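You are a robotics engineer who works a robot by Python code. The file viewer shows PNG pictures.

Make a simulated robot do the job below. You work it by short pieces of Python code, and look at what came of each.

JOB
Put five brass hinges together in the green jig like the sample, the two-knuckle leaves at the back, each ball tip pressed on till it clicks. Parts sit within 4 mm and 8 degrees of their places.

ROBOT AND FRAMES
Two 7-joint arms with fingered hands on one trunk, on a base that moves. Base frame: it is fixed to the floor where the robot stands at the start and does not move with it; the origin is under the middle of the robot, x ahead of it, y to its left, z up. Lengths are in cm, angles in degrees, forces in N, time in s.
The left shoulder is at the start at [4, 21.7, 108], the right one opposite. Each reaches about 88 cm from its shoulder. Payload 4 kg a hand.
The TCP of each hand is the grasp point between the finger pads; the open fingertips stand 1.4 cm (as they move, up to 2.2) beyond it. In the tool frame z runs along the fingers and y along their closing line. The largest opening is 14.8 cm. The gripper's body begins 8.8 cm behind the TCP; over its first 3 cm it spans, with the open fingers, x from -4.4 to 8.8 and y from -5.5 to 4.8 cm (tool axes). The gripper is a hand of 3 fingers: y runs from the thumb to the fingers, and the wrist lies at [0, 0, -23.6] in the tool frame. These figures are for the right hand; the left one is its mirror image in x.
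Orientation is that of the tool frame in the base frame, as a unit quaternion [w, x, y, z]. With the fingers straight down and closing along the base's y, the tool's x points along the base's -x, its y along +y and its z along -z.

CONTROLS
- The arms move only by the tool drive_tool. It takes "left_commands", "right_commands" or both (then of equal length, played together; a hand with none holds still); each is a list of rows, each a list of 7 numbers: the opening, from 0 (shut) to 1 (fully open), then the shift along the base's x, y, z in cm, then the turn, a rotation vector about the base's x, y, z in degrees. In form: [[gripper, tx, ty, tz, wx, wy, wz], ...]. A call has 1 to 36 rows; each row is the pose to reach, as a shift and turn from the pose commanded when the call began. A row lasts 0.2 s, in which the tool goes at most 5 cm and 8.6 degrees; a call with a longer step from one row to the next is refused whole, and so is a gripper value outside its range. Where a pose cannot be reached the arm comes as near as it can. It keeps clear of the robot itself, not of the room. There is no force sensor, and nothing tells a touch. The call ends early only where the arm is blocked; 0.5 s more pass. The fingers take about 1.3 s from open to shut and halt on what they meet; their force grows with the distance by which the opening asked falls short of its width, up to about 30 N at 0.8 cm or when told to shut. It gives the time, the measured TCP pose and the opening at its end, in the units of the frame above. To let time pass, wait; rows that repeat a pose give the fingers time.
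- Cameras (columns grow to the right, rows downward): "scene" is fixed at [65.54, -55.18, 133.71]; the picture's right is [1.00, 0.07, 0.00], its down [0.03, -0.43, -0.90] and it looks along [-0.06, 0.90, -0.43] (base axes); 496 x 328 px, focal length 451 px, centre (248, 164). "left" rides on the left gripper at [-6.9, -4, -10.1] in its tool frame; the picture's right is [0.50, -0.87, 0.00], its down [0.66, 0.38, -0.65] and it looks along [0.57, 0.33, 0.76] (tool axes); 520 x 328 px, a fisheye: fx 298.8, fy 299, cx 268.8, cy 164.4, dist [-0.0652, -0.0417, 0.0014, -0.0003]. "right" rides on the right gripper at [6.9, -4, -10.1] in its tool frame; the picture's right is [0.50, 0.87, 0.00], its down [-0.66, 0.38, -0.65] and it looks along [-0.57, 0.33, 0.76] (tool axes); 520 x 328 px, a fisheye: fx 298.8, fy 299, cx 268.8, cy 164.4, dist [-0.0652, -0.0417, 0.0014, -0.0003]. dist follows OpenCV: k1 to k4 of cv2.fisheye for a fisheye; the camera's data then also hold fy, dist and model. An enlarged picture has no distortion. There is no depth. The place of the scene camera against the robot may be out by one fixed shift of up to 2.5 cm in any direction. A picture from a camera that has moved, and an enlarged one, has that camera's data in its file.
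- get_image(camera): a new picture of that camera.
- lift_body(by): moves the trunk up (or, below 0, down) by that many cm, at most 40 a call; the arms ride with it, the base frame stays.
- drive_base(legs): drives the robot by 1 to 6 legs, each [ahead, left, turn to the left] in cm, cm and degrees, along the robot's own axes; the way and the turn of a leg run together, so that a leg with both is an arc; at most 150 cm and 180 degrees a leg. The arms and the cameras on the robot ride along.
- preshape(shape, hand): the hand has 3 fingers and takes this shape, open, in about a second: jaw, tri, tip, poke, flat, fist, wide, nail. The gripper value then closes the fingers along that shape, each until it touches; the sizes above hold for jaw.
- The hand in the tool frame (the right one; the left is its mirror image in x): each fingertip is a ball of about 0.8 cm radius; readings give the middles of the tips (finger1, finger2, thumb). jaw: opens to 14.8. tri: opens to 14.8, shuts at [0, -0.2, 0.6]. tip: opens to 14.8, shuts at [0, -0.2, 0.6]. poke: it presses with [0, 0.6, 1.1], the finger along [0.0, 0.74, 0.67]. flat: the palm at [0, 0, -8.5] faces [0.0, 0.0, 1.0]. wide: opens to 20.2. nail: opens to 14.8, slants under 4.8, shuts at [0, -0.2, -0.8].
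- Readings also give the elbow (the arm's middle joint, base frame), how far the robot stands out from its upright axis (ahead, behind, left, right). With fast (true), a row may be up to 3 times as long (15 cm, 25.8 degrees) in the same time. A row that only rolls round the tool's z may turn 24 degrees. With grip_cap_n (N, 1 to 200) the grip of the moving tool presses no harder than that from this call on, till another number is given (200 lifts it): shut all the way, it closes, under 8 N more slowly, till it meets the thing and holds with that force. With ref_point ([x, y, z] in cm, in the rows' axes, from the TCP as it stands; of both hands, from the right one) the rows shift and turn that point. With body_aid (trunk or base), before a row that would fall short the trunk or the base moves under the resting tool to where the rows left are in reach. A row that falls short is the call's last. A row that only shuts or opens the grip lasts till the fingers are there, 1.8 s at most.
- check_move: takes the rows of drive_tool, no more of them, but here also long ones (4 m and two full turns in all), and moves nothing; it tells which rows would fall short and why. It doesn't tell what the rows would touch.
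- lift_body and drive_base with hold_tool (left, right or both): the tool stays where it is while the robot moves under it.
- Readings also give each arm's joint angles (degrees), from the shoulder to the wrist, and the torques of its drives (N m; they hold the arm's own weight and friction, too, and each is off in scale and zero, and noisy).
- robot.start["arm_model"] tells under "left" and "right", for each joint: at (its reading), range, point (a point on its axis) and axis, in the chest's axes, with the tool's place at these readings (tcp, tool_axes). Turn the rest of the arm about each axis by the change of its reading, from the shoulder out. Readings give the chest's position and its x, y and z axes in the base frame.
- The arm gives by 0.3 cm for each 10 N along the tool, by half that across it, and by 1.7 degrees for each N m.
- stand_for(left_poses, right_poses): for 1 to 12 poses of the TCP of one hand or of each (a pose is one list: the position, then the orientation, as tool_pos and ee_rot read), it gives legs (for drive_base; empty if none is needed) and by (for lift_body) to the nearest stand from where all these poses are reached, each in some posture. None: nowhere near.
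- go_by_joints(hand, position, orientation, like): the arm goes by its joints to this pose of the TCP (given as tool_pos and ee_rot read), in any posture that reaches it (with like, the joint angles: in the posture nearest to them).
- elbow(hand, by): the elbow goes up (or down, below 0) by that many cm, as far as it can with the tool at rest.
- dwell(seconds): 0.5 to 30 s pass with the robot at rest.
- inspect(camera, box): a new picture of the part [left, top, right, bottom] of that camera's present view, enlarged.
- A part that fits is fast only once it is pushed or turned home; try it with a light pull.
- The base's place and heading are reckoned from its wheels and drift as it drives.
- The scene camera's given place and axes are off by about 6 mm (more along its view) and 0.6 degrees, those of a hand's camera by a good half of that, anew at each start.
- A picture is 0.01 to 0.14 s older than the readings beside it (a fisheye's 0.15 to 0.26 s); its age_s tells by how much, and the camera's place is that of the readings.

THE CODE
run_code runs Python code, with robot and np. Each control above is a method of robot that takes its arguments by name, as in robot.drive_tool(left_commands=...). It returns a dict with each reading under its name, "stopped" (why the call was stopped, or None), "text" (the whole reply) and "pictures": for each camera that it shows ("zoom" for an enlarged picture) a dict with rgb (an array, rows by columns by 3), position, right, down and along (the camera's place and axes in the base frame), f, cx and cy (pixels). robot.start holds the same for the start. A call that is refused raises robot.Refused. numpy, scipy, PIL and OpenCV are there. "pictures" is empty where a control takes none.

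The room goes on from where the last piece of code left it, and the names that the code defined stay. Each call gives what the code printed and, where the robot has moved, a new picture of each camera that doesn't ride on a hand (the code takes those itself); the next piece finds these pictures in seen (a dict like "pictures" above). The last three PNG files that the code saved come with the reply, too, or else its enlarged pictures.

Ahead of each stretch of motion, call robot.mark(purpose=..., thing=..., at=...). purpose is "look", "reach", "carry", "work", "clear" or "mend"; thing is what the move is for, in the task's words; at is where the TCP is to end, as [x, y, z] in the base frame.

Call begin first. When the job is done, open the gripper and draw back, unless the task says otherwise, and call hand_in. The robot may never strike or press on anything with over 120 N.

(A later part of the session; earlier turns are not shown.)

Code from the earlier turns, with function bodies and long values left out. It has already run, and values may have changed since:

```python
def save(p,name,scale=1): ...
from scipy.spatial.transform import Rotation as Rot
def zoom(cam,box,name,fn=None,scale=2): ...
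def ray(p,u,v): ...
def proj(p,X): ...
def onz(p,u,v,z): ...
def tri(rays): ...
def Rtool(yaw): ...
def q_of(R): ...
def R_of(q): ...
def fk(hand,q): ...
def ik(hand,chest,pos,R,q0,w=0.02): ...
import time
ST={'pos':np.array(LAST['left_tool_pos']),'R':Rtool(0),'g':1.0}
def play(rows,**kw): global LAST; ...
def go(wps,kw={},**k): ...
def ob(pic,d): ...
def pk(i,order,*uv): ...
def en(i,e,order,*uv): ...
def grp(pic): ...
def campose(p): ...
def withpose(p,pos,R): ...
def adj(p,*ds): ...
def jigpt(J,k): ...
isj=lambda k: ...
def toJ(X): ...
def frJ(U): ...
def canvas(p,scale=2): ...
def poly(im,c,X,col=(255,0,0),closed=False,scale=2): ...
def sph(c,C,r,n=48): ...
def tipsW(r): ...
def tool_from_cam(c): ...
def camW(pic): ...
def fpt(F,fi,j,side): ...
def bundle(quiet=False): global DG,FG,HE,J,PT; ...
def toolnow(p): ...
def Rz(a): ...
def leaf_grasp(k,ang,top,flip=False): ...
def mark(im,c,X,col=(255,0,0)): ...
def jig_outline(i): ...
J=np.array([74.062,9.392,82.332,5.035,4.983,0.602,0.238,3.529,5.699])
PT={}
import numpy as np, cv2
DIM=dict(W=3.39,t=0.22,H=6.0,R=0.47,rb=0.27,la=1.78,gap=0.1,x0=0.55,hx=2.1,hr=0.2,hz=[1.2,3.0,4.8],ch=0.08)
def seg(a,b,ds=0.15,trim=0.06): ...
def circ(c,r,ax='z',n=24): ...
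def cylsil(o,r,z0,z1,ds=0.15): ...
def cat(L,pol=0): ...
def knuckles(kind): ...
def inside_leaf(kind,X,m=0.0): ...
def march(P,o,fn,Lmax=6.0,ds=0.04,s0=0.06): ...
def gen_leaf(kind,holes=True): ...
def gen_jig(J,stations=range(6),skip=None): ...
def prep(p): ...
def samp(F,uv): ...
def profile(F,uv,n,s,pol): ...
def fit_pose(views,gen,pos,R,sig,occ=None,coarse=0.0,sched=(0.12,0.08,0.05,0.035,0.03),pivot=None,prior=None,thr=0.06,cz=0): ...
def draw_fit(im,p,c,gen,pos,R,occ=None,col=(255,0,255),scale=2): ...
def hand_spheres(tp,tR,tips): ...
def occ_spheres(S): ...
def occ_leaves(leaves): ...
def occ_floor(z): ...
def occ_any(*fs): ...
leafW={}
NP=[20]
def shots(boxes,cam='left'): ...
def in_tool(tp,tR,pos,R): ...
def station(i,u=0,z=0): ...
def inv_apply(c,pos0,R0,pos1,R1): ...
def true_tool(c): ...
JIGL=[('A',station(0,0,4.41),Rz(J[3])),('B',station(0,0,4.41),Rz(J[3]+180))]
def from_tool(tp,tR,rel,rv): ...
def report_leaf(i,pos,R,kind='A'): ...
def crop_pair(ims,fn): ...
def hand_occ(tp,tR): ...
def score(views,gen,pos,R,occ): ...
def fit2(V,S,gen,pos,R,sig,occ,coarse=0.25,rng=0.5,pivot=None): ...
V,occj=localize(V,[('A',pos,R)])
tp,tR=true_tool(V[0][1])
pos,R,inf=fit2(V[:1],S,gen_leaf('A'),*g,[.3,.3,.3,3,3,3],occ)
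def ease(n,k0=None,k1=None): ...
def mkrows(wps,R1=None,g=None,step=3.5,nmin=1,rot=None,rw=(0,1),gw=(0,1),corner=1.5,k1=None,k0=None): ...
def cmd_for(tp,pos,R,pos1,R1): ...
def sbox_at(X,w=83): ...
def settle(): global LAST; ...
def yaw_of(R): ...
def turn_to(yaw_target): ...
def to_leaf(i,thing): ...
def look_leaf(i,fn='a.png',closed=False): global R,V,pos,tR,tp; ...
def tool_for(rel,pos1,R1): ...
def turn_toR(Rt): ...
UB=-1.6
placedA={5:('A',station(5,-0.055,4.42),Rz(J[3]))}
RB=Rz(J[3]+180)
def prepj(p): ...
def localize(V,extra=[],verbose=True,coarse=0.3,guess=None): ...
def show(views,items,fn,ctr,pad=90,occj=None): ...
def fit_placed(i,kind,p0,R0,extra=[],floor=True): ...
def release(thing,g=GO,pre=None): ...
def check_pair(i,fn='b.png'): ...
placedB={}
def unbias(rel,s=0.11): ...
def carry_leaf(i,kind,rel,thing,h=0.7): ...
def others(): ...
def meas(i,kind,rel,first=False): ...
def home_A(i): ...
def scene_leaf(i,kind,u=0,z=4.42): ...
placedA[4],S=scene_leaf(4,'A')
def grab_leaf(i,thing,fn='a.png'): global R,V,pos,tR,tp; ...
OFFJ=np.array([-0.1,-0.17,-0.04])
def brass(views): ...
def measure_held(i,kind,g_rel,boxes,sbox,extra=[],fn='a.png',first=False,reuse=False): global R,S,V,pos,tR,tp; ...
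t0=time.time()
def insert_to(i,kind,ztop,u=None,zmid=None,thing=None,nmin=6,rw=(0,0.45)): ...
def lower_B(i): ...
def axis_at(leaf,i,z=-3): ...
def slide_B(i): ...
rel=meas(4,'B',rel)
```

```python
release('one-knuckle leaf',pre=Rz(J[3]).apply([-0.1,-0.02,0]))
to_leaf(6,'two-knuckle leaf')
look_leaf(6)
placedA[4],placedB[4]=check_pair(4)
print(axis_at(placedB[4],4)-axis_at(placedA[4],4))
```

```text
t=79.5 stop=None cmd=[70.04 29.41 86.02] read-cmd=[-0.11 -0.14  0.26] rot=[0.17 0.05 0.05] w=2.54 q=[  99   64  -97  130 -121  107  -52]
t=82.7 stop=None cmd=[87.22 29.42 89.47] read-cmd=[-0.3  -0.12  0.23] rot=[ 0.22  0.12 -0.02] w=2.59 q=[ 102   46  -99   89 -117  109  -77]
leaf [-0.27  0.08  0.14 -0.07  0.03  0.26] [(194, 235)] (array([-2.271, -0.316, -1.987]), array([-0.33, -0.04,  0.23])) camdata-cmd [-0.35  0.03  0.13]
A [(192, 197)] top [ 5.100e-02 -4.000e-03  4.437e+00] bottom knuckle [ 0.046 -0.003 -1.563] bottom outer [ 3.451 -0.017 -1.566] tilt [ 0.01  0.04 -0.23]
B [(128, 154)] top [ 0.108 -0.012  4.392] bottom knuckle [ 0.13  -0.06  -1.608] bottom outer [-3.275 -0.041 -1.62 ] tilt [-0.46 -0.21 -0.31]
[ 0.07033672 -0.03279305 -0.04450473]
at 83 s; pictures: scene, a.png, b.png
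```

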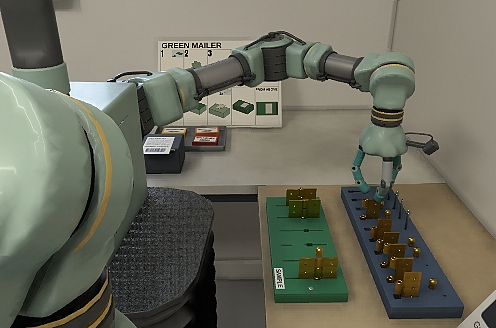

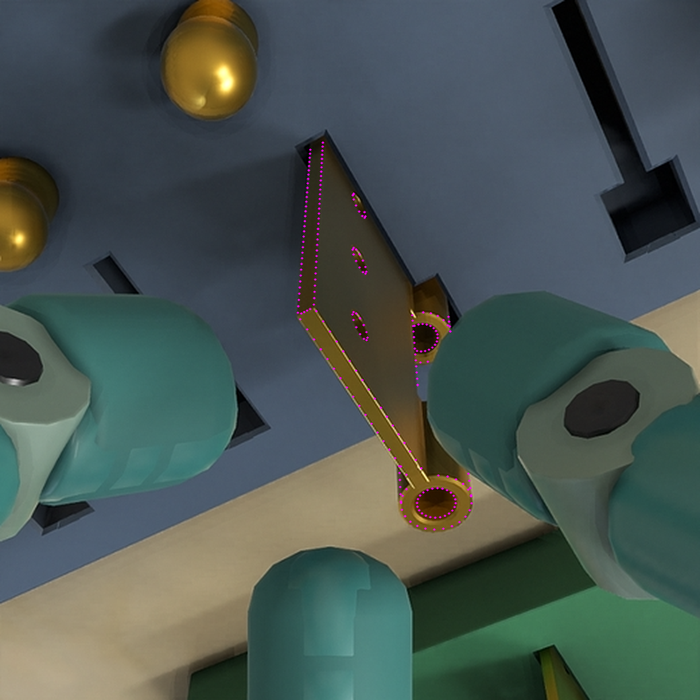

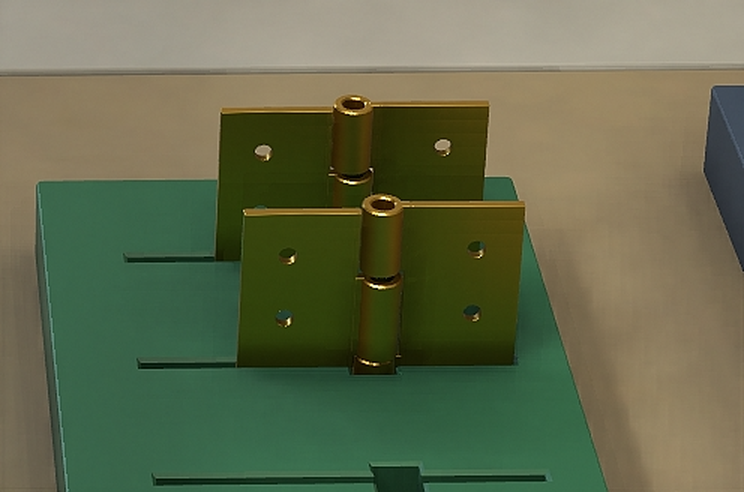

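```python
def relax(rel,kind):
    """out of its slot the leaf swings about half way back to the hand's own plane"""
    R0=Rz(180) if kind=='B' else Rz(0); Rl=Rot.from_rotvec(np.radians(rel[1])); rv=(Rl*R0.inv()).as_rotvec()
    D=Rot.from_rotvec([-rv[0]*0.55,0,0]); piv=np.array([0,-0.28,-0.5])
    return (piv+D.apply(rel[0]-piv),np.degrees((D*Rl).as_rotvec()))
OFFJ=np.array([-0.08,-0.22,0.0])
rel=relax(unbias(grab_leaf(6,'two-knuckle leaf','b.png')),'A')
carry_leaf(3,'A',rel,'two-knuckle leaf',0.6)
rel=meas(3,'A',rel,True)
```

```text
t=85.8 stop=None cmd=[87.15 29.4  87.08] read-cmd=[-0.34 -0.13  0.13] rot=[ 0.03  0.2  -0.24] w=0.24 q=[  98   46  -98   90 -118  106  -76]
[[-0.5, 0.38, 0.52], [0.55, 0.43, 0.54], [0.0, -0.86, 0.65]] 0.13
held [ 0.09  0.01  0.15  0.2  -0.08  0.78] [(142, 181)] (array([-2.107, -0.285,  0.701]), array([ 0.13, -0.06,  0.78]))
t=89.4 stop=None cmd=[74.92 24.87 88.14] read-cmd=[-0.27 -0.17  0.2 ] rot=[0.05 0.29 0.3 ] w=0.13 q=[ 100   53  -95  121 -118  109  -53]
[[-0.49, 0.52, 0.58], [0.55, 0.43, 0.54], [0.0, -0.86, 0.65]] [60.84, 49.34, 112.01]
loc [ 0.06 -0.06  0.   -0.12  0.07  0.04] sd [0.01 0.01 0.01 0.04 0.08 0.04] [(68, 98), (232, 259)]
tool-cmd [-0.141 -0.163 -0.001] [0.15 0.22 0.21]
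[0.41 0.41 0.58 0.58 0.58 0.58 0.58] [(141, 221), (225, 263)] (array([-2.159, -0.312,  0.647]), array([ 0.96, -0.03,  1.92]))
top [-3.100e-02 -6.000e-03  6.627e+00] bottom knuckle [-0.057  0.107  0.628] bottom outer [3.347 0.187 0.615] tilt [1.08 0.23 1.35]
at 90 s; pictures: scene, b.png, a.png
```

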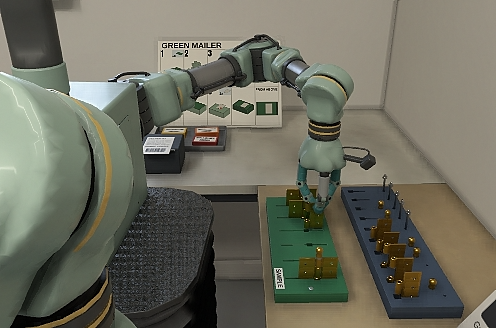

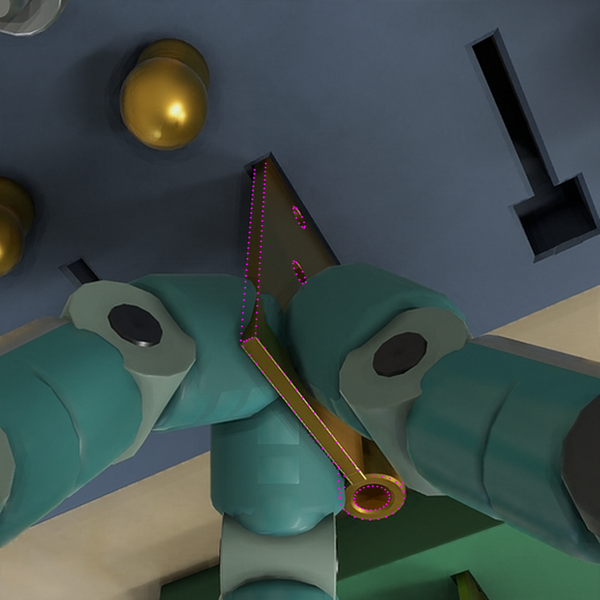

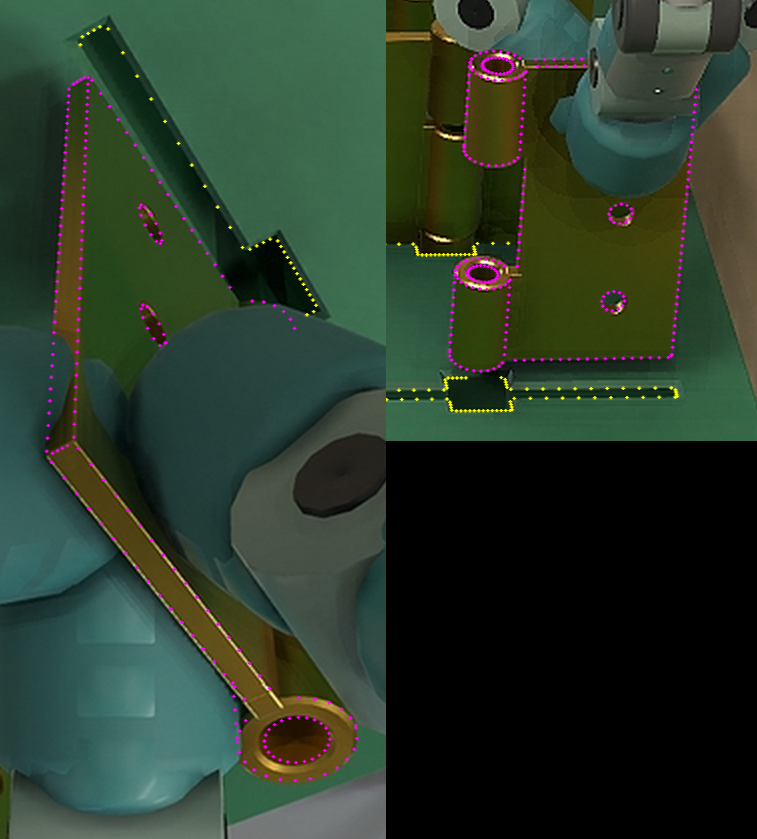

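```python
insert_to(3,'A',5.7,zmid=6.3,nmin=7,rw=(0,0.4))
rel=meas(3,'A',rel)
```

```text
t=91.4 stop=None cmd=[74.97 24.82 87.21] read-cmd=[-0.07 -0.04  0.34] rot=[0.21 0.01 0.04] w=0.13 q=[  98   54  -95  121 -119  107  -54]
loc [-0.07 -0.03  0.02 -0.05  0.05  0.05] sd [0.01 0.01 0.01 0.05 0.09 0.05] [(32, 43), (210, 260)]
tool-cmd [-0.007 -0.192 -0.023] [ 0.22  0.02 -0.03]
[0.6 0.6 0.6] [(127, 189), (199, 227)] (array([-2.136, -0.322,  0.705]), array([1.53, 1.  , 1.49]))
top [ 0.15  -0.043  5.728] bottom knuckle [ 0.065  0.025 -0.271] bottom outer [ 3.47  -0.015 -0.319] tilt [ 0.64  0.81 -0.68]
at 92 s; pictures: scene, a.png
```

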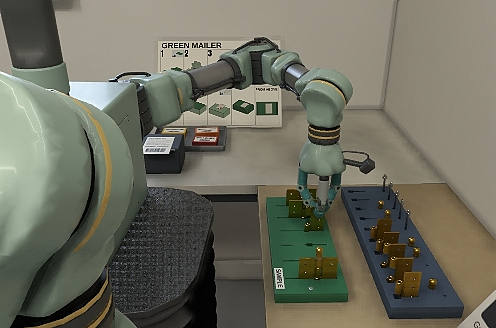

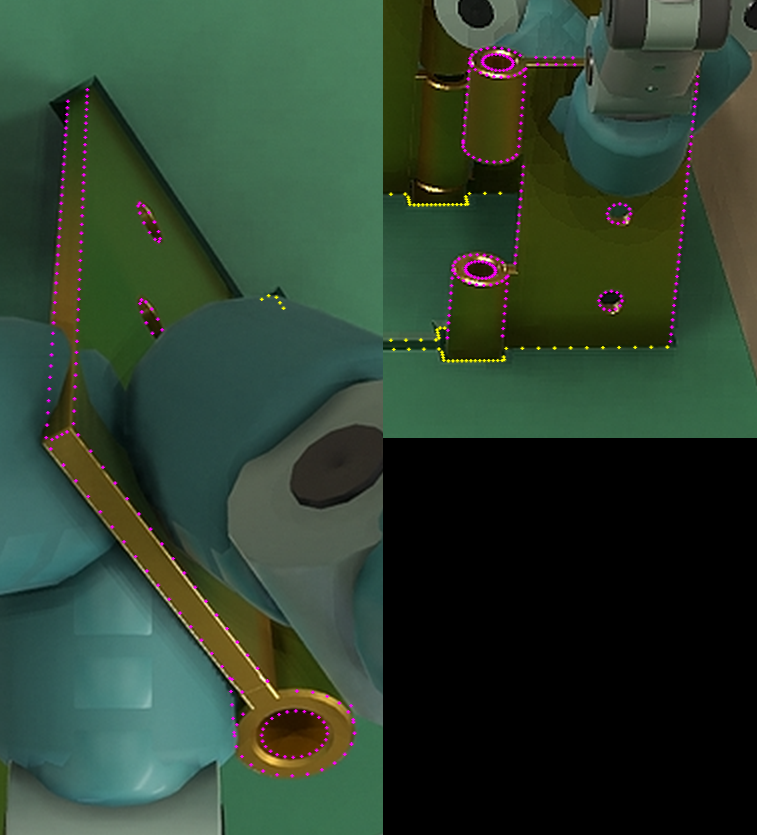

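```python
def finish_A(i,nextB):
    home_A(i)
    a,S=scene_leaf(i,'A')
    assert abs(toJ(a[1])[2]-4.42)<0.2
    release('two-knuckle leaf')
    to_leaf(nextB,'one-knuckle leaf')
    look_leaf(nextB)
    placedA[i],S=scene_leaf(i,'A'); save(S[0][0],'b.png',1.5)
leafW[4]=('B',leafW[4][1]+[0,0.08,0],Rz(5.0))
finish_A(3,4)
```

```text
t=93.0 stop=None cmd=[74.91 24.82 85.93] read-cmd=[-0.27 -0.03  0.27] rot=[0.21 0.01 0.04] w=0.13 q=[  97   54  -95  122 -120  105  -53]
A [(173, 188)] top [ 2.400e-02 -3.000e-03  4.421e+00] bottom knuckle [ 0.032  0.047 -1.579] bottom outer [ 3.437  0.034 -1.575] tilt [ 0.47 -0.07 -0.22]
t=94.5 stop=None cmd=[74.91 24.82 85.93] read-cmd=[-0.27 -0.03  0.28] rot=[0.21 0.01 0.04] w=2.52 q=[  97   54  -95  122 -120  105  -53]
t=101.5 stop=None cmd=[87.97 21.05 89.47] read-cmd=[-0.19 -0.2   0.08] rot=[-0.    0.    0.04] w=2.56 q=[  86   35  -73   89 -142  132  100]
leaf [-0.04  0.08  0.13 -2.29  0.08 -0.03] [(140, 204)] (array([ 2.221, -0.377, -1.997]), array([ -0.63,  -3.5 , 179.85])) camdata-cmd [-0.17 -0.02  0.13]
A [(223, 233)] top [ 1.800e-02 -1.000e-03  4.421e+00] bottom knuckle [ 0.029  0.035 -1.579] bottom outer [ 3.434  0.019 -1.573] tilt [ 0.34 -0.1  -0.27]
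at 102 s; pictures: scene, a.png, b.png
```

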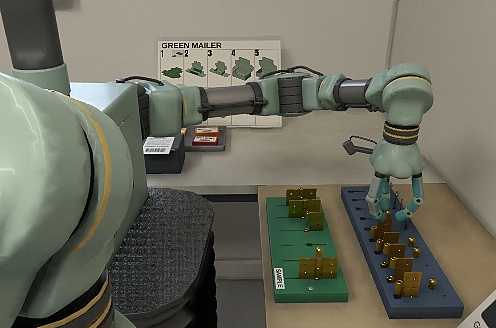

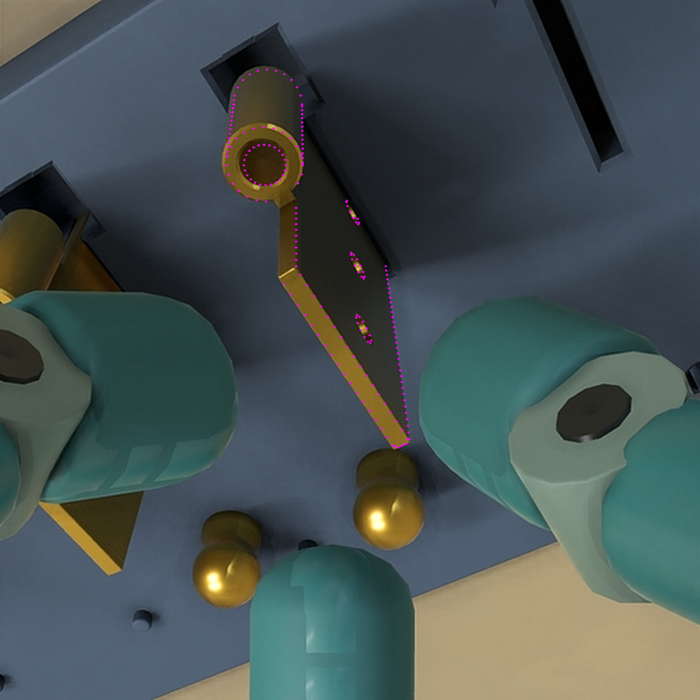

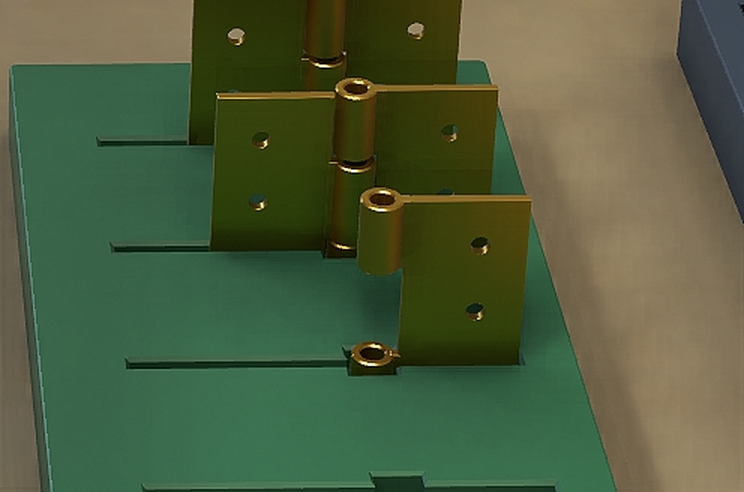

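```python
rel=relax(unbias(grab_leaf(4,'one-knuckle leaf','b.png'),0.15),'B')
carry_leaf(3,'B',rel,'one-knuckle leaf',0.6)
rel=meas(3,'B',rel,True)
```

```text
t=104.7 stop=None cmd=[87.94 21.09 87.06] read-cmd=[-0.32  0.    0.18] rot=[ 0.07 -0.01  0.29] w=0.28 q=[  83   35  -72   89 -143  129  101]
[[-0.61, 0.39, 0.57], [0.45, 0.42, 0.48], [0.02, -0.91, 0.47]] 0.28
held [-0.02 -0.03  0.01 -0.07 -0.23  0.22] [(119, 166)] (array([ 2.215, -0.299,  0.572]), array([ 7.0000e-02,  3.7100e+00, -1.7974e+02]))
t=112.1 stop=None cmd=[69.01 24.35 88.32] read-cmd=[-0.37 -0.01  0.09] rot=[0.14 0.24 0.43] w=0.28 q=[  98   57  -90  134 -118  110  -44]
[[-0.61, 0.39, 0.57], [0.45, 0.42, 0.48], [0.02, -0.91, 0.47]] [59.14, 50.96, 110.95]
loc [-0.08 -0.1   0.08 -0.18  0.06 -0.07] sd [0.01 0.01 0.01 0.06 0.09 0.05] [(78, 119), (143, 179)]
tool-cmd [ 0.004 -0.12  -0.077] [0.27 0.29 0.33]
[0.42 0.42 0.52 0.55 0.55 0.55 0.54] [(129, 188), (209, 248)] (array([ 2.171, -0.245,  0.453]), array([  -2.47,    3.87, -179.12]))
top [-1.487  0.086  6.523] bottom knuckle [-1.687  0.262  0.529] bottom outer [-5.09   0.206  0.641] tilt [1.7  1.9  0.91]
at 113 s; pictures: scene, b.png, a.png
```

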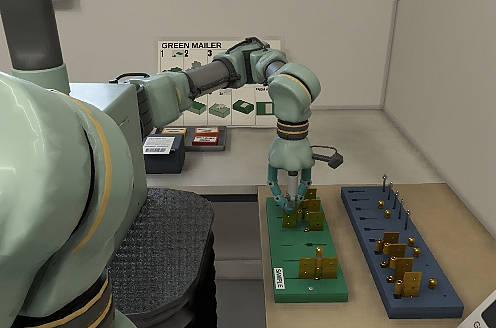

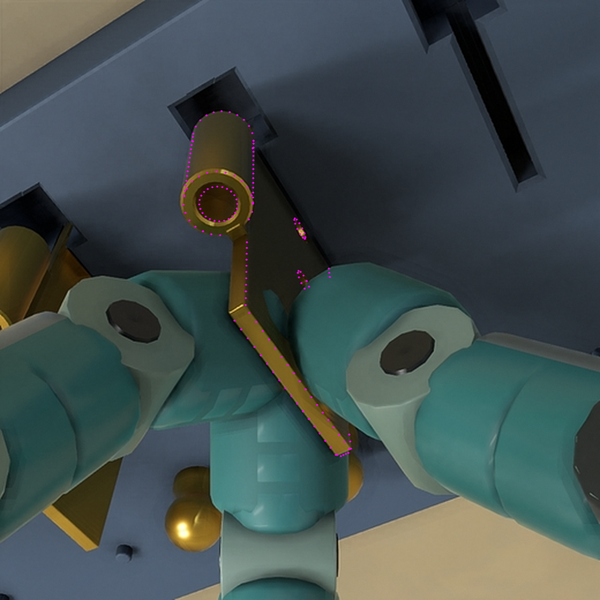

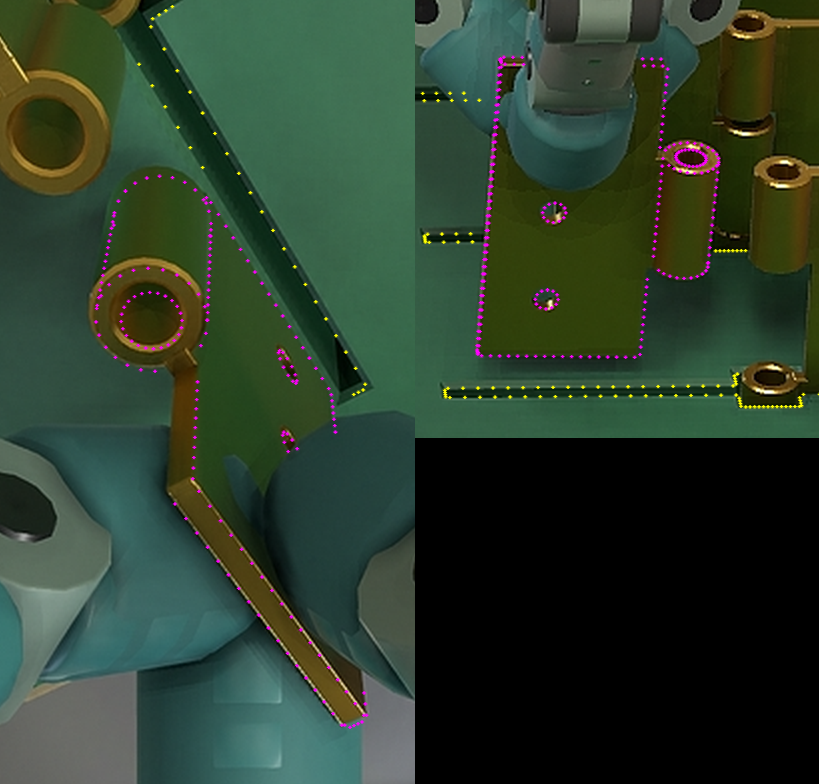

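```python
occ=occ_any(hand_occ(tp,tR),occ_floor(J[2]),occ_leaves(JIGL+others())); gen=gen_leaf('B')
best=None
for a in (-2,-1,0):
  for s_ in (0,0.15):
    D=Rot.from_rotvec(np.radians(a)*Rz(J[3]).apply([0,1,0])); d=V[0][1]['position']-pos; d/=np.linalg.norm(d)
    c_=fit_pose(brass(V[:1]),gen,pos+d*s_,D*R,[.3,.3,.3,3,3,3],occ,sched=(0.12,0.1,0.07,0.05,0.035,0.03)); print(round(score(brass(V[:1]),gen,c_[0],c_[1],occ),3),c_[2]['inl'],end=' '); report_leaf(3,c_[0],c_[1],'B')
p1,R1_,inf=fit_pose(brass(S),gen,pos,R,[.3,.02,.3,.3,3,.3],occ); print(inf['inl'],end=' '); report_leaf(3,p1,R1_,'B')
a=fit_placed(3,*placedA[3],extra=[('B',pos,R)])
show(V,[(gen_leaf('A'),placedA[3][1],placedA[3][2],occ_floor(J[2]),(255,0,255)),(gen_jig(J),J[:3],Rz(J[3]),None,(255,255,0))],'a.png',np.array([station(3,4,4),station(3,-6,0),station(1,4,0),station(1,-6,0)]),pad=400)
```

```text
0.24 [(140, 190)] top [-1.338 -0.026  6.787] bottom knuckle [-1.492  0.183  0.793] bottom outer [-4.895  0.146  0.879] tilt [2.01 1.46 0.6 ]
0.24 [(136, 190)] top [-1.325 -0.035  6.813] bottom knuckle [-1.482  0.179  0.819] bottom outer [-4.885  0.14   0.906] tilt [2.06 1.48 0.64]
0.24 [(137, 190)] top [-1.326 -0.035  6.813] bottom knuckle [-1.481  0.18   0.819] bottom outer [-4.885  0.139  0.905] tilt [2.06 1.47 0.67]
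0.24 [(143, 190)] top [-1.332 -0.03   6.795] bottom knuckle [-1.489  0.181  0.801] bottom outer [-4.893  0.145  0.889] tilt [2.02 1.49 0.59]
0.24 [(137, 190)] top [-1.326 -0.035  6.814] bottom knuckle [-1.481  0.18   0.819] bottom outer [-4.885  0.139  0.906] tilt [2.06 1.47 0.66]
0.24 [(138, 190)] top [-1.319 -0.04   6.826] bottom knuckle [-1.477  0.178  0.832] bottom outer [-4.88   0.136  0.92 ] tilt [2.09 1.49 0.68]
[(218, 247)] top [-1.496  0.088  6.525] bottom knuckle [-1.684  0.292  0.531] bottom outer [-5.087  0.241  0.636] tilt [1.97 1.78 0.83]
A [(50, 143), (215, 233)] top [0.032 0.044 4.392] bottom knuckle [ 0.039  0.078 -1.608] bottom outer [ 3.444  0.061 -1.604] tilt [ 0.32 -0.07 -0.28]
at 113 s; pictures: a.png
```

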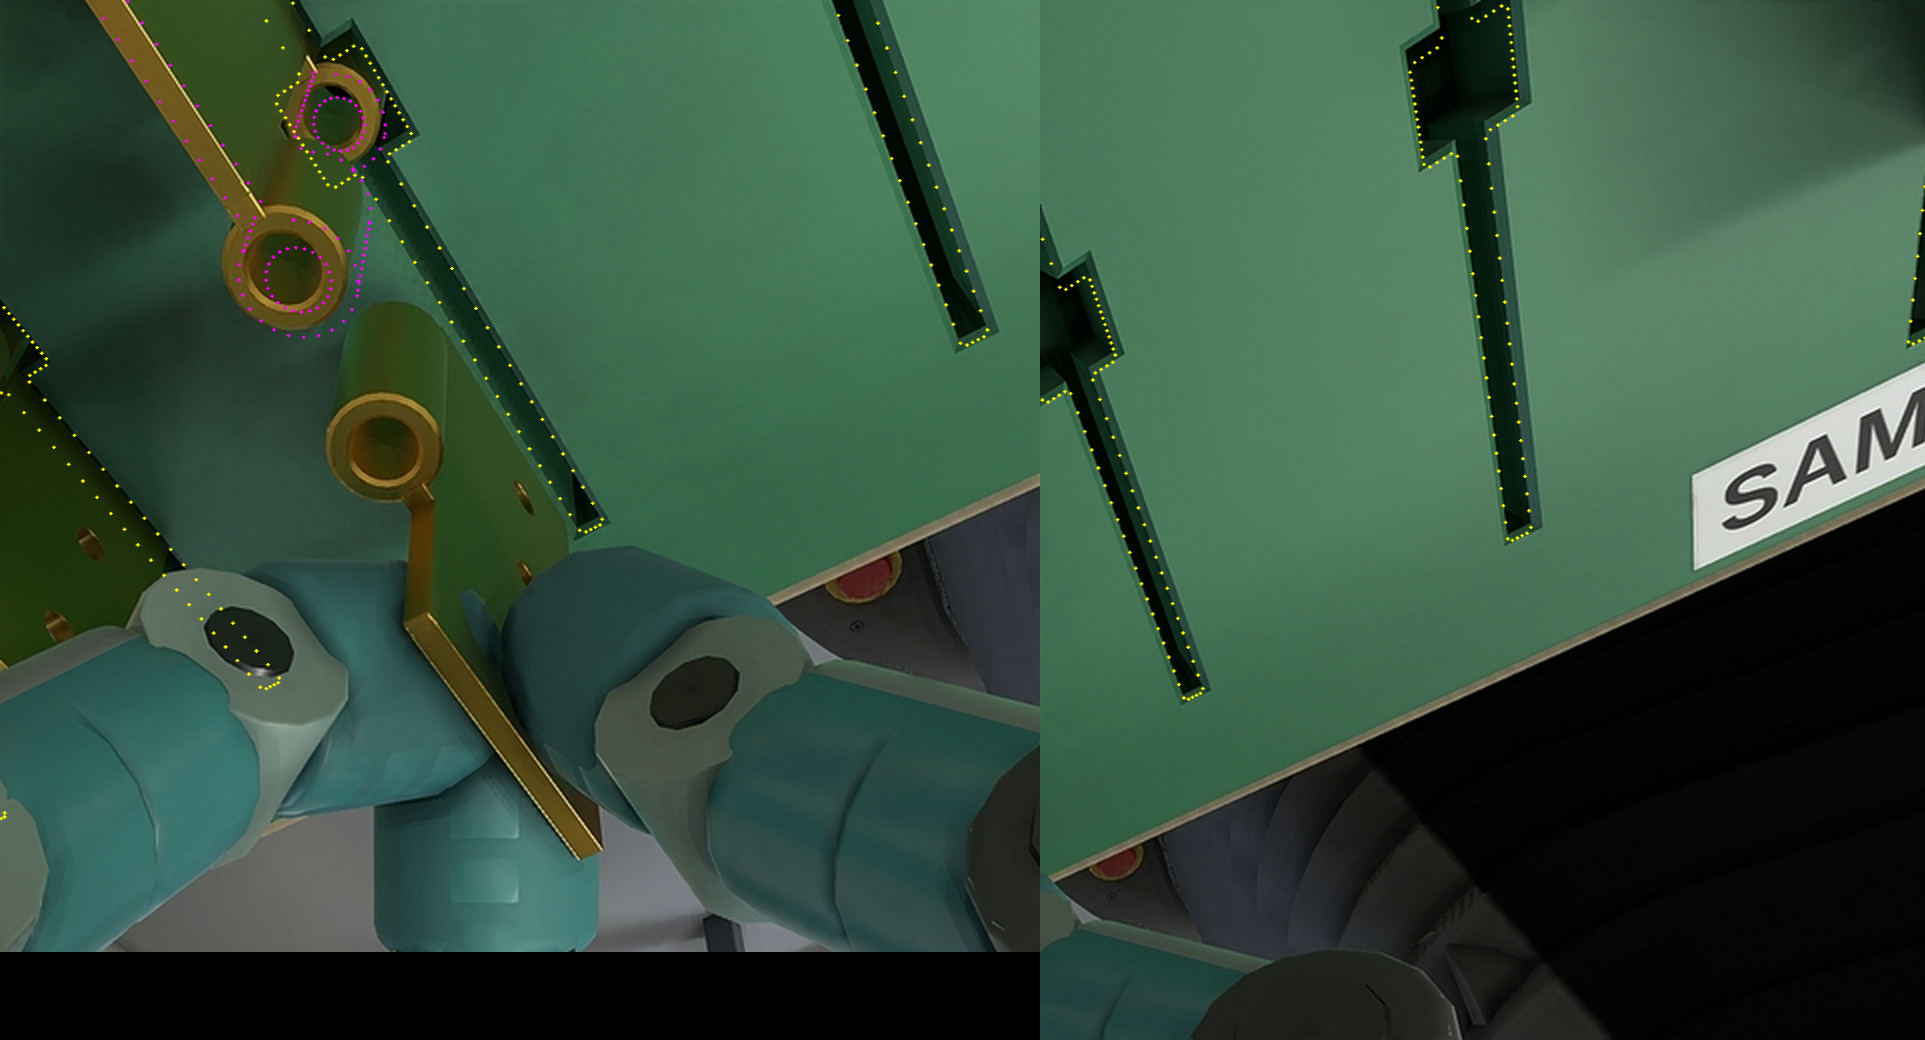

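```python
src=open('lib.py').read()
src=src.replace("P0,R0=pose(x);P,T,pol=gen(R0.inv().apply(c['position']-P0))","P0,R0=pose(x);P,T,pol=p.get('gen',gen)(R0.inv().apply(c['position']-P0));occ_=p.get('occ',occ)")
src=src.replace("if occ is not None and len(P):\n            k=~occ(X,c['position'])","if occ_ is not None and len(P):\n            k=~occ_(X,c['position'])")
src=src.replace("gs=np.arange(-coarse,coarse+1e-6,0.03);gz=np.arange(-cz,cz+1e-6,0.1)","gs=np.arange(-coarse,coarse+1e-6,0.025);gz=np.arange(-cz,cz+1e-6,0.05)")
_D=dict(DIM); exec(src); DIM.update(_D); open('lib.py','w').write(src)
def gen_jig_outer(J):
    x,y,z,yaw,pitch,a,b,uA,uB=J;L=[]
    for i in range(6):
        Q=[(uA,b),(a,b),(a,a),(-a,a),(-a,b),(-uB,b),(-uB,-b),(-a,-b),(-a,-a),(a,-a),(a,-b),(uA,-b)]
        for k in range(12):
            p,q=Q[k],Q[(k+1)%12];ln=np.hypot(p[0]-q[0],p[1]-q[1])
            L.append(seg([p[0],p[1]+i*pitch,0],[q[0],q[1]+i*pitch,0],0.4 if ln>2 else 0.08,0.06))
    lab=[toJ(PT[k]) for k in('lab++','lab+-','lab--','lab-+')]
    for k in range(4): L.append(seg(lab[k],lab[(k+1)%4],0.2))
    out=cat(L); return lambda o:out
def gen_in_jig(items):
    def g(o):
        Ps,Ts=[],[]
        for gen,ps,Rl in items:
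            pj=toJ(ps); Rj=Rz(-J[3])*Rl; P,T,_=gen(Rj.inv().apply(o-pj)); Ps.append(pj+Rj.apply(P)); Ts.append(Rj.apply(T))
        P=np.concatenate(Ps); return P,np.concatenate(Ts),np.zeros(len(P),int)
    return g
def prepo(p):
    if '_o' not in p:
        F=prep(p); g_=np.maximum(F[...,1],np.median(F[...,1])-0.45); f=g_*1.6; p['_o']=np.stack([f,f,f],-1)
    return p['_o']
def localize(V,extra=[],verbose=True,coarse=0.25,guess=None,use=[],occ_extra=None):
    if guess is not None:
        tp,tR=true_tool(V[0][1]); V=[(p,withpose(c,c['position']+guess-tp,campose(c)[1])) for p,c in V]
    tp,tR=true_tool(V[0][1]); ho=hand_occ(tp,tR) if occ_extra is None else occ_any(hand_occ(tp,tR),occ_extra); occ=occ_any(ho,occ_leaves(JIGL+extra))
    Vj=[({'rgb':p['rgb'],'_f':prepj(p)},c) for p,c in V]+[({'rgb':p['rgb'],'_f':prepo(p),'gen':gen_jig_outer(J)},c) for p,c in V]
    for lf in use:
        o2=occ_any(ho,occ_floor(J[2]),occ_leaves([e for e in JIGL+extra if e is not lf]))
        Vj+=[({**p,'gen':gen_in_jig([(gen_leaf(lf[0]),lf[1],lf[2])]),'occ':o2},c) for p,c in brass(V[:1])]
    pos,R,inf=fit_pose(Vj,gen_jig(J),J[:3],Rz(J[3]),[.25,.25,.12,.1,.1,.1],occ,coarse=coarse,cz=0.15,pivot=tp,sched=(0.05,0.04,0.03,0.03))
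    V2=[(p,inv_apply(c,J[:3],Rz(J[3]),pos,R)) for p,c in V]
    if verbose: print('loc',inf['x'].round(2),inf['inl'])
    return V2,occ
for use in ([],[placedA[3]]):
    t0=time.time(); V2,_=localize([(p,camW(f'l{NP[0]-1}'+ch)) for (p,c),ch in zip(V,'ab')],others()+[('B',pos,R)],guess=ST['pos']+OFFJ,use=use); print(true_tool(V2[0][1])[0]-ST['pos'],time.time()-t0)
def measure_held(i,kind,g_rel,boxes,sbox,extra=[],fn='a.png',first=False):
    global tp,tR,pos,R,V,S
    V=shots(boxes); S=shots([sbox],'scene') if sbox else []
    tp=ST['pos']+OFFJ; tR=true_tool(V[0][1])[1]; g=from_tool(tp,tR,*g_rel)
    V,occj=localize(V,extra+[(kind,*g)],guess=tp,use=[placedA[i]] if kind=='B' and first else []); tp,tR=true_tool(V[0][1]); print('tool-cmd',(tp-ST['pos']).round(3),np.degrees((tR*ST['R'].inv()).as_rotvec()).round(2))
    g=from_tool(tp,tR,*g_rel); occ=occ_any(hand_occ(tp,tR),occ_floor(J[2]),occ_leaves(JIGL+extra)); gen=gen_leaf(kind)
    W=brass(V[:1]+S); cands=[]; piv=tp+[0,0,-0.5]+Rz(J[3]).apply([0,-0.3,0])
    for a in ((-4.5,-3,-1.5,0,1.5,3,4.5) if first else (-1.2,0,1.2)):
        D=Rot.from_rotvec(np.radians(a)*Rz(J[3]).apply([1,0,0]))
        cands.append(fit_pose(W,gen,piv+D.apply(g[0]-piv),D*g[1],[.15,.15,.15,2,2,2],occ,sched=(0.14,0.1,0.07,0.05,0.035,0.03),pivot=piv))
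    sc_=[score(W,gen,c_[0],c_[1],occ) for c_ in cands]; pos,R,inf=cands[int(np.argmax(sc_))]
    rel=in_tool(tp,tR,pos,R); print(np.round(sc_,2),inf['inl'],rel); report_leaf(i,pos,R,kind)
    show(V[:1]+S,[(gen,pos,R,occ,(255,0,255)),(gen_jig(J),J[:3],Rz(J[3]),occj,(255,255,0))],fn,pos+R.apply([[x,0,z] for x in((-0.5,3.4) if kind=='A' else (-1,3.4)) for z in(0,-6.5)]),pad=60)
    return rel
rel=meas(3,'B',rel,True)
```

```text
loc [ 0.02 -0.11  0.11 -0.06 -0.01 -0.09] [(87, 127), (147, 172), (65, 99), (177, 194)]
[-0.10226658 -0.10719162 -0.10727328] 0.775916337966919
loc [ 0.02 -0.11  0.11 -0.09 -0.01 -0.09] [(87, 127), (148, 172), (64, 99), (177, 194), (62, 141)]
[-0.10442188 -0.11377047 -0.10669468] 0.9105396270751953
loc [ 0.02 -0.11  0.1  -0.1  -0.   -0.09] [(88, 127), (148, 172), (59, 93), (177, 194), (63, 141)]
tool-cmd [-0.105 -0.114 -0.104] [0.19 0.35 0.35]
[0.46 0.58 0.58 0.58 0.58 0.58 0.58] [(143, 191), (216, 246)] (array([ 2.262, -0.314,  0.522]), array([  -2.19,    4.21, -179.68]))
top [-1.503  0.035  6.563] bottom knuckle [-1.69   0.227  0.569] bottom outer [-5.093  0.203  0.674] tilt [1.84 1.77 0.37]
at 113 s; pictures: a.png
```

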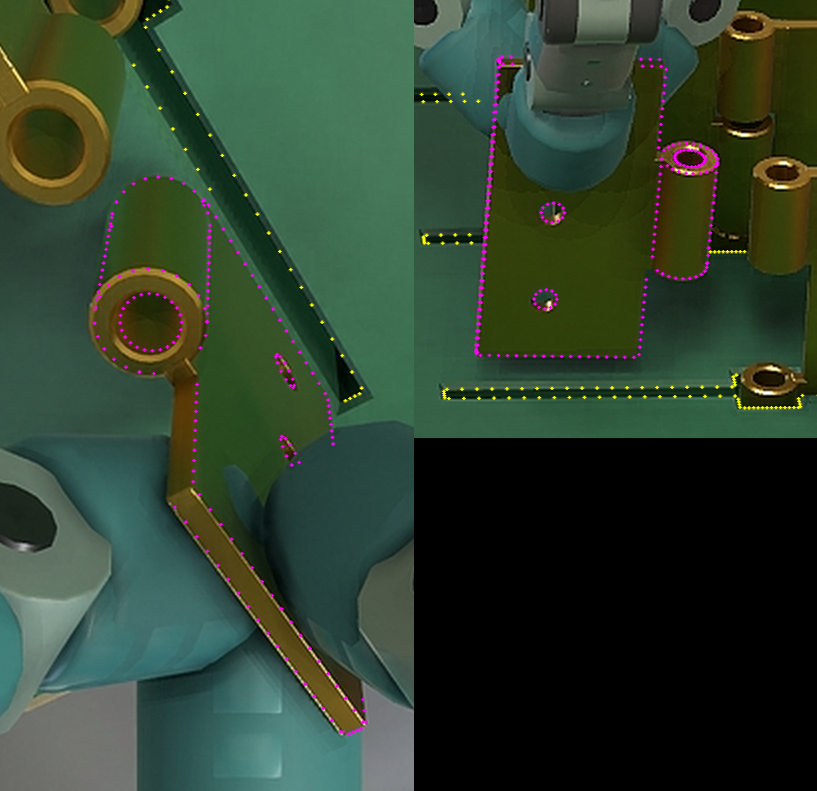

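```python
def slide_B(i,short=0.14):
    a=axis_at(placedA[i],i); b=axis_at(('B',pos,R),i)
    sh=Rz(J[3]).apply([a[0]-b[0]-short,(a[1]-b[1])*0.5-0.03,a[2]-b[2]+0.03]); print('slide',sh.round(3))
    robot.mark(purpose='work',thing='one-knuckle leaf',at=(ST['pos']+sh).tolist())
    go([ST['pos']+sh*[0.3,1,1],ST['pos']+sh],nmin=7,corner=0.2); settle()
def finish_B(i):
    global rel
    insert_to(i,'B',6.22,nmin=4,rw=(0,1)); rel=meas(i,'B',rel)
    b=axis_at(('B',pos,R),i,-6); assert abs(b[1])<0.12 and b[2]>0.03, b
    lower_B(i); rel=meas(i,'B',rel)
    assert abs(toJ(pos)[2]-4.43)<0.15
    slide_B(i); rel=meas(i,'B',rel)
    placedA[i]=fit_placed(i,*placedA[i],extra=[('B',pos,R)])
    print('B-A',(axis_at(('B',pos,R),i)-axis_at(placedA[i],i)).round(3))
finish_B(3)
```

```text
t=113.7 stop=None cmd=[68.93 24.31 87.9 ] read-cmd=[-0.14 -0.07  0.26] rot=[0.17 0.26 0.01] w=0.28 q=[  97   59  -90  135 -119  108  -44]
loc [ 0.01 -0.15 -0.01 -0.09 -0.03 -0.02] [(68, 111), (146, 175), (53, 88), (182, 198)]
tool-cmd [-0.086 -0.066  0.009] [0.08 0.25 0.1 ]
[0.61 0.61 0.61] [(152, 191), (213, 248)] (array([ 2.264, -0.305,  0.521]), array([  -2.36,    3.91, -179.77]))
top [-1.577  0.046  6.336] bottom knuckle [-1.577  0.015  0.336] bottom outer [-4.982  0.035  0.336] tilt [-0.3   0.   -0.34]
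t=116.0 stop=None cmd=[68.93 24.28 86.01] read-cmd=[-0.14  0.01  0.22] rot=[-0.06  0.25  0.13] w=0.28 q=[  94   59  -91  136 -121  106  -43]
loc [-0.04 -0.15  0.03 -0.09  0.02 -0.03] [(33, 85), (146, 174), (48, 63), (157, 182)]
tool-cmd [-0.041 -0.066 -0.033] [0.05 0.2  0.12]
[0.62 0.62 0.62] [(94, 151), (156, 182)] (array([ 2.266, -0.287,  0.526]), array([  -2.15,    4.08, -179.41]))
top [-1.53   0.037  4.414] bottom knuckle [-1.513  0.013 -1.586] bottom outer [-4.918  0.011 -1.596] tilt [-0.22 -0.16  0.04]
slide [1.403 0.09  0.037]
t=118.1 stop=None cmd=[70.34 24.37 86.05] read-cmd=[-0.24 -0.02  0.14] rot=[-0.06  0.25  0.01] w=0.28 q=[  94   58  -91  133 -121  106  -45]
loc [ 0.04 -0.17  0.07  0.02  0.09 -0.04] [(41, 131), (150, 214), (72, 118), (205, 224)]
tool-cmd [-0.121 -0.054 -0.07 ] [0.03 0.15 0.11]
[0.63 0.63 0.63] [(74, 95), (139, 154)] (array([ 2.276, -0.328,  0.506]), array([  2.58,  -4.04, 179.64]))
top [-0.194 -0.019  4.398] bottom knuckle [-0.199 -0.047 -1.602] bottom outer [-3.603 -0.    -1.599] tilt [-0.27  0.04 -0.79]
A [(136, 193), (180, 195)] top [0.033 0.037 4.392] bottom knuckle [ 0.031  0.035 -1.608] bottom outer [ 3.436  0.047 -1.609] tilt [-0.02  0.02  0.2 ]
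B-A [-0.229 -0.069  0.007]
at 119 s; pictures: scene, a.png
```

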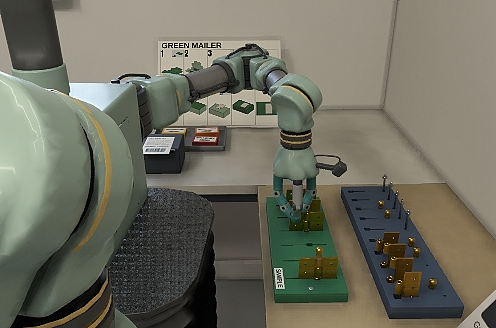

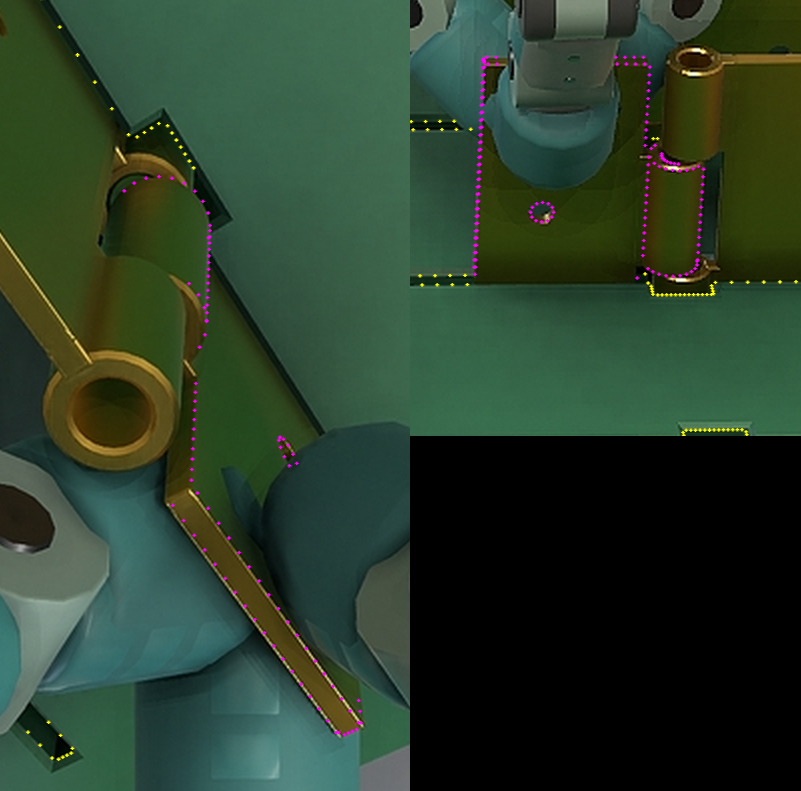

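```python
def nudge_B(i,gain=1.0):
    global rel
    d=axis_at(placedA[i],i)-axis_at(('B',pos,R),i); sh=Rz(J[3]).apply([d[0]*gain,d[1]*0.7,0])
    robot.mark(purpose='work',thing='one-knuckle leaf',at=(ST['pos']+sh).tolist())
    go([ST['pos']+sh],nmin=3); settle(); rel=meas(i,'B',rel)
    placedA[i]=fit_placed(i,*placedA[i],extra=[('B',pos,R)])
    print('B-A',(axis_at(('B',pos,R),i)-axis_at(placedA[i],i)).round(3))
nudge_B(3,0.9)
```

```text
t=119.4 stop=None cmd=[70.54 24.44 86.05] read-cmd=[-0.2  -0.12  0.1 ] rot=[-0.06  0.25  0.13] w=0.28 q=[  94   58  -91  132 -121  106  -45]
loc [ 0.03 -0.08  0.07 -0.05  0.07 -0.03] [(48, 133), (154, 223), (74, 124), (206, 232)]
tool-cmd [-0.112 -0.144 -0.07 ] [0.05 0.14 0.13]
[0.63 0.63 0.63] [(67, 89), (124, 147)] (array([ 2.291, -0.33 ,  0.505]), array([  2.86,  -4.58, 179.59]))
top [ 0.028 -0.063  4.397] bottom knuckle [ 0.008 -0.053 -1.603] bottom outer [-3.397 -0.005 -1.591] tilt [ 0.09  0.2  -0.81]
A [(159, 201), (179, 194)] top [0.026 0.045 4.383] bottom knuckle [ 0.028  0.047 -1.617] bottom outer [ 3.433  0.049 -1.615] tilt [ 0.02 -0.02  0.03]
B-A [-0.009 -0.105  0.014]
at 120 s; pictures: scene, a.png
```

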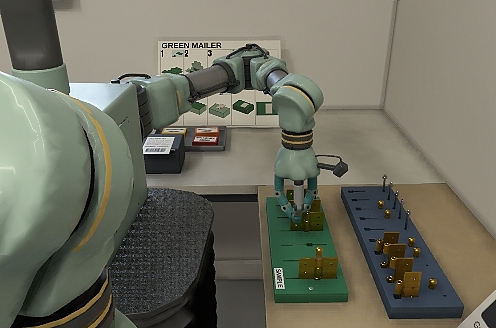

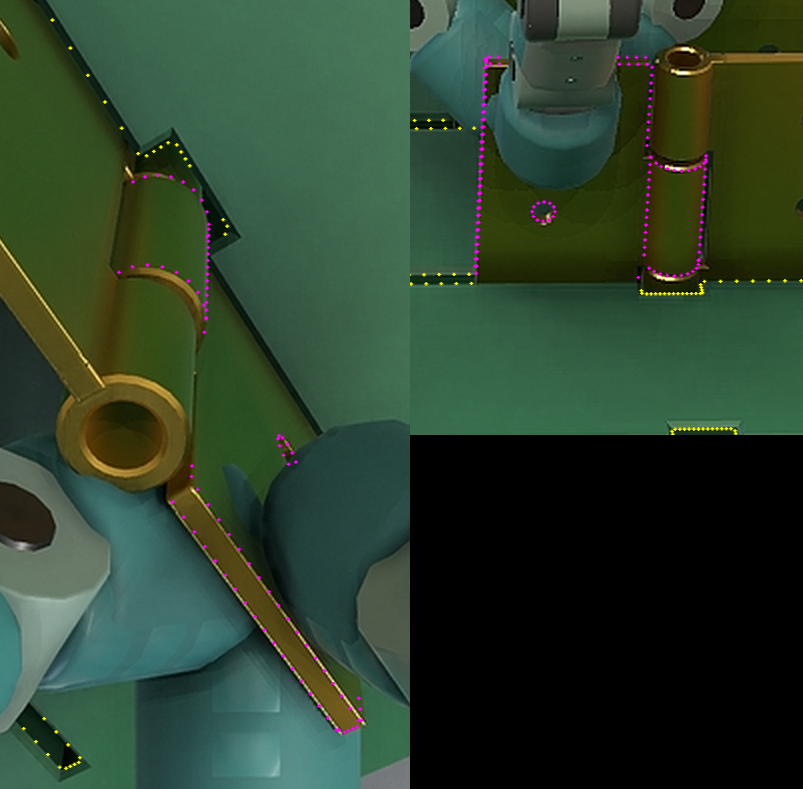

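```python
sh=Rz(J[3]).apply([0,0.09,0])
robot.mark(purpose='work',thing='one-knuckle leaf',at=(ST['pos']+sh).tolist())
go([ST['pos']+sh],nmin=2); settle(); rel=meas(3,'B',rel)
placedA[3]=fit_placed(3,*placedA[3],extra=[('B',pos,R)])
print('B-A',(axis_at(('B',pos,R),3)-axis_at(placedA[3],3)).round(3))
```

```text
t=120.7 stop=None cmd=[70.53 24.53 86.05] read-cmd=[-0.24 -0.14  0.18] rot=[-0.06  0.25  0.13] w=0.28 q=[  94   58  -91  132 -121  106  -45]
loc [-0.03 -0.11  0.07 -0.04  0.08 -0.05] [(50, 147), (156, 226), (74, 125), (208, 232)]
tool-cmd [-0.047 -0.108 -0.072] [0.02 0.11 0.11]
[0.62 0.62 0.62] [(60, 79), (110, 120)] (array([ 2.284, -0.328,  0.516]), array([  2.54,  -3.2 , 179.58]))
top [0.088 0.059 4.407] bottom knuckle [ 0.09  -0.026 -1.592] bottom outer [-3.314  0.026 -1.594] tilt [-0.81 -0.02 -0.89]
A [(146, 186), (153, 166)] top [0.027 0.046 4.387] bottom knuckle [ 0.025  0.028 -1.613] bottom outer [ 3.43   0.032 -1.614] tilt [-0.17  0.02  0.08]
B-A [ 0.064 -0.021  0.021]
at 121 s; pictures: scene, a.png
```

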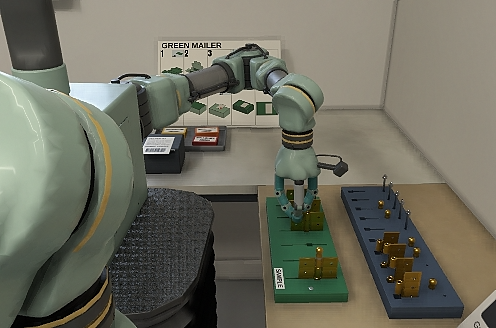

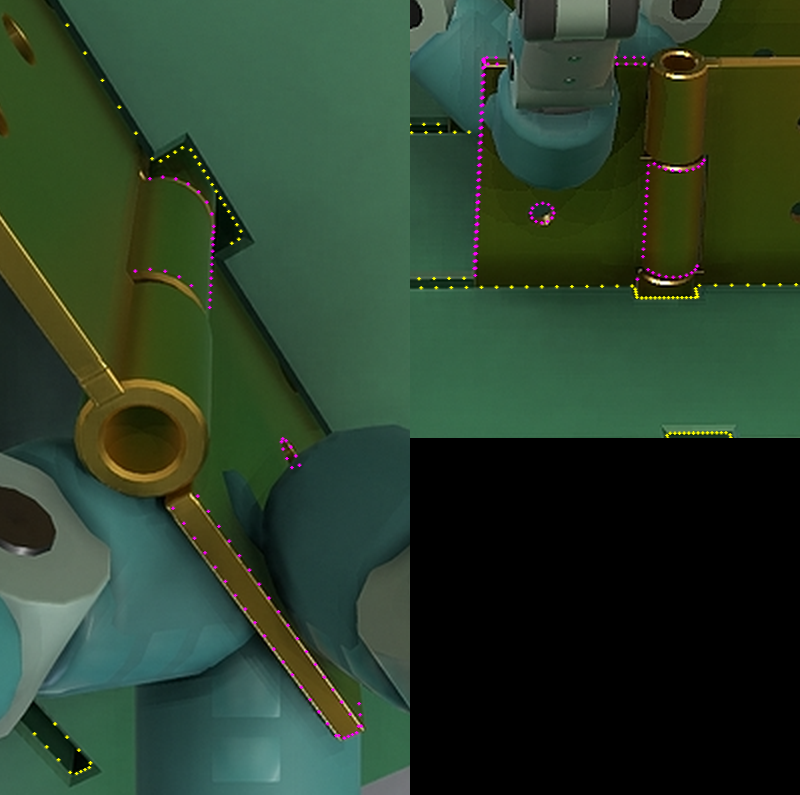

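```python
def check_pair(i,fn='b.png'):
    S=shots([sbox_at(station(i,0,3))],'scene'); out=[]
    for kind,Rl,z in (('A',Rz(J[3]),4.41),('B',RB,4.32)):
        other=('B',station(i,0,4.41),RB) if kind=='A' else ('A',station(i,0,4.41),Rz(J[3]))
        occ=occ_any(occ_floor(J[2]),occ_leaves([other]+JIGL))
        p1,R1_,inf=fit_pose(S,gen_leaf(kind),station(i,0,z),Rl,[.2,.03,.1,.5,1,.5],occ,coarse=0.05,cz=0.1); print(kind,inf['inl'],end=' '); report_leaf(i,p1,R1_,kind); out.append((kind,p1,R1_))
    save(S[0][0],fn,1.5); return out
release('one-knuckle leaf')
to_leaf(2,'two-knuckle leaf')
look_leaf(2)
placedA[3],placedB[3]=check_pair(3)
```

```text
t=122.4 stop=None cmd=[70.53 24.53 86.05] read-cmd=[-0.26 -0.11  0.17] rot=[-0.06  0.25  0.13] w=2.56 q=[  94   58  -91  132 -121  106  -45]
t=125.9 stop=None cmd=[88.58 13.33 89.47] read-cmd=[-0.18 -0.19  0.12] rot=[-0.23  0.1  -0.13] w=2.56 q=[  99   26  -95   85 -117  109  -62]
leaf [-0.18  0.16  0.13  0.09 -0.05  0.24] [(184, 238)] (array([-2.324, -0.116, -1.946]), array([-0.07, -0.15,  0.2 ])) camdata-cmd [-0.18 -0.09  0.07]
A [(187, 197)] top [ 2.100e-02 -1.000e-03  4.419e+00] bottom knuckle [ 0.019  0.003 -1.581] bottom outer [ 3.424 -0.005 -1.582] tilt [ 0.04  0.02 -0.13]
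B [(140, 156)] top [ 0.08  -0.007  4.31 ] bottom knuckle [ 0.126  0.011 -1.69 ] bottom outer [-3.279  0.023 -1.716] tilt [ 0.17 -0.44 -0.21]
at 126 s; pictures: scene, a.png, b.png
```

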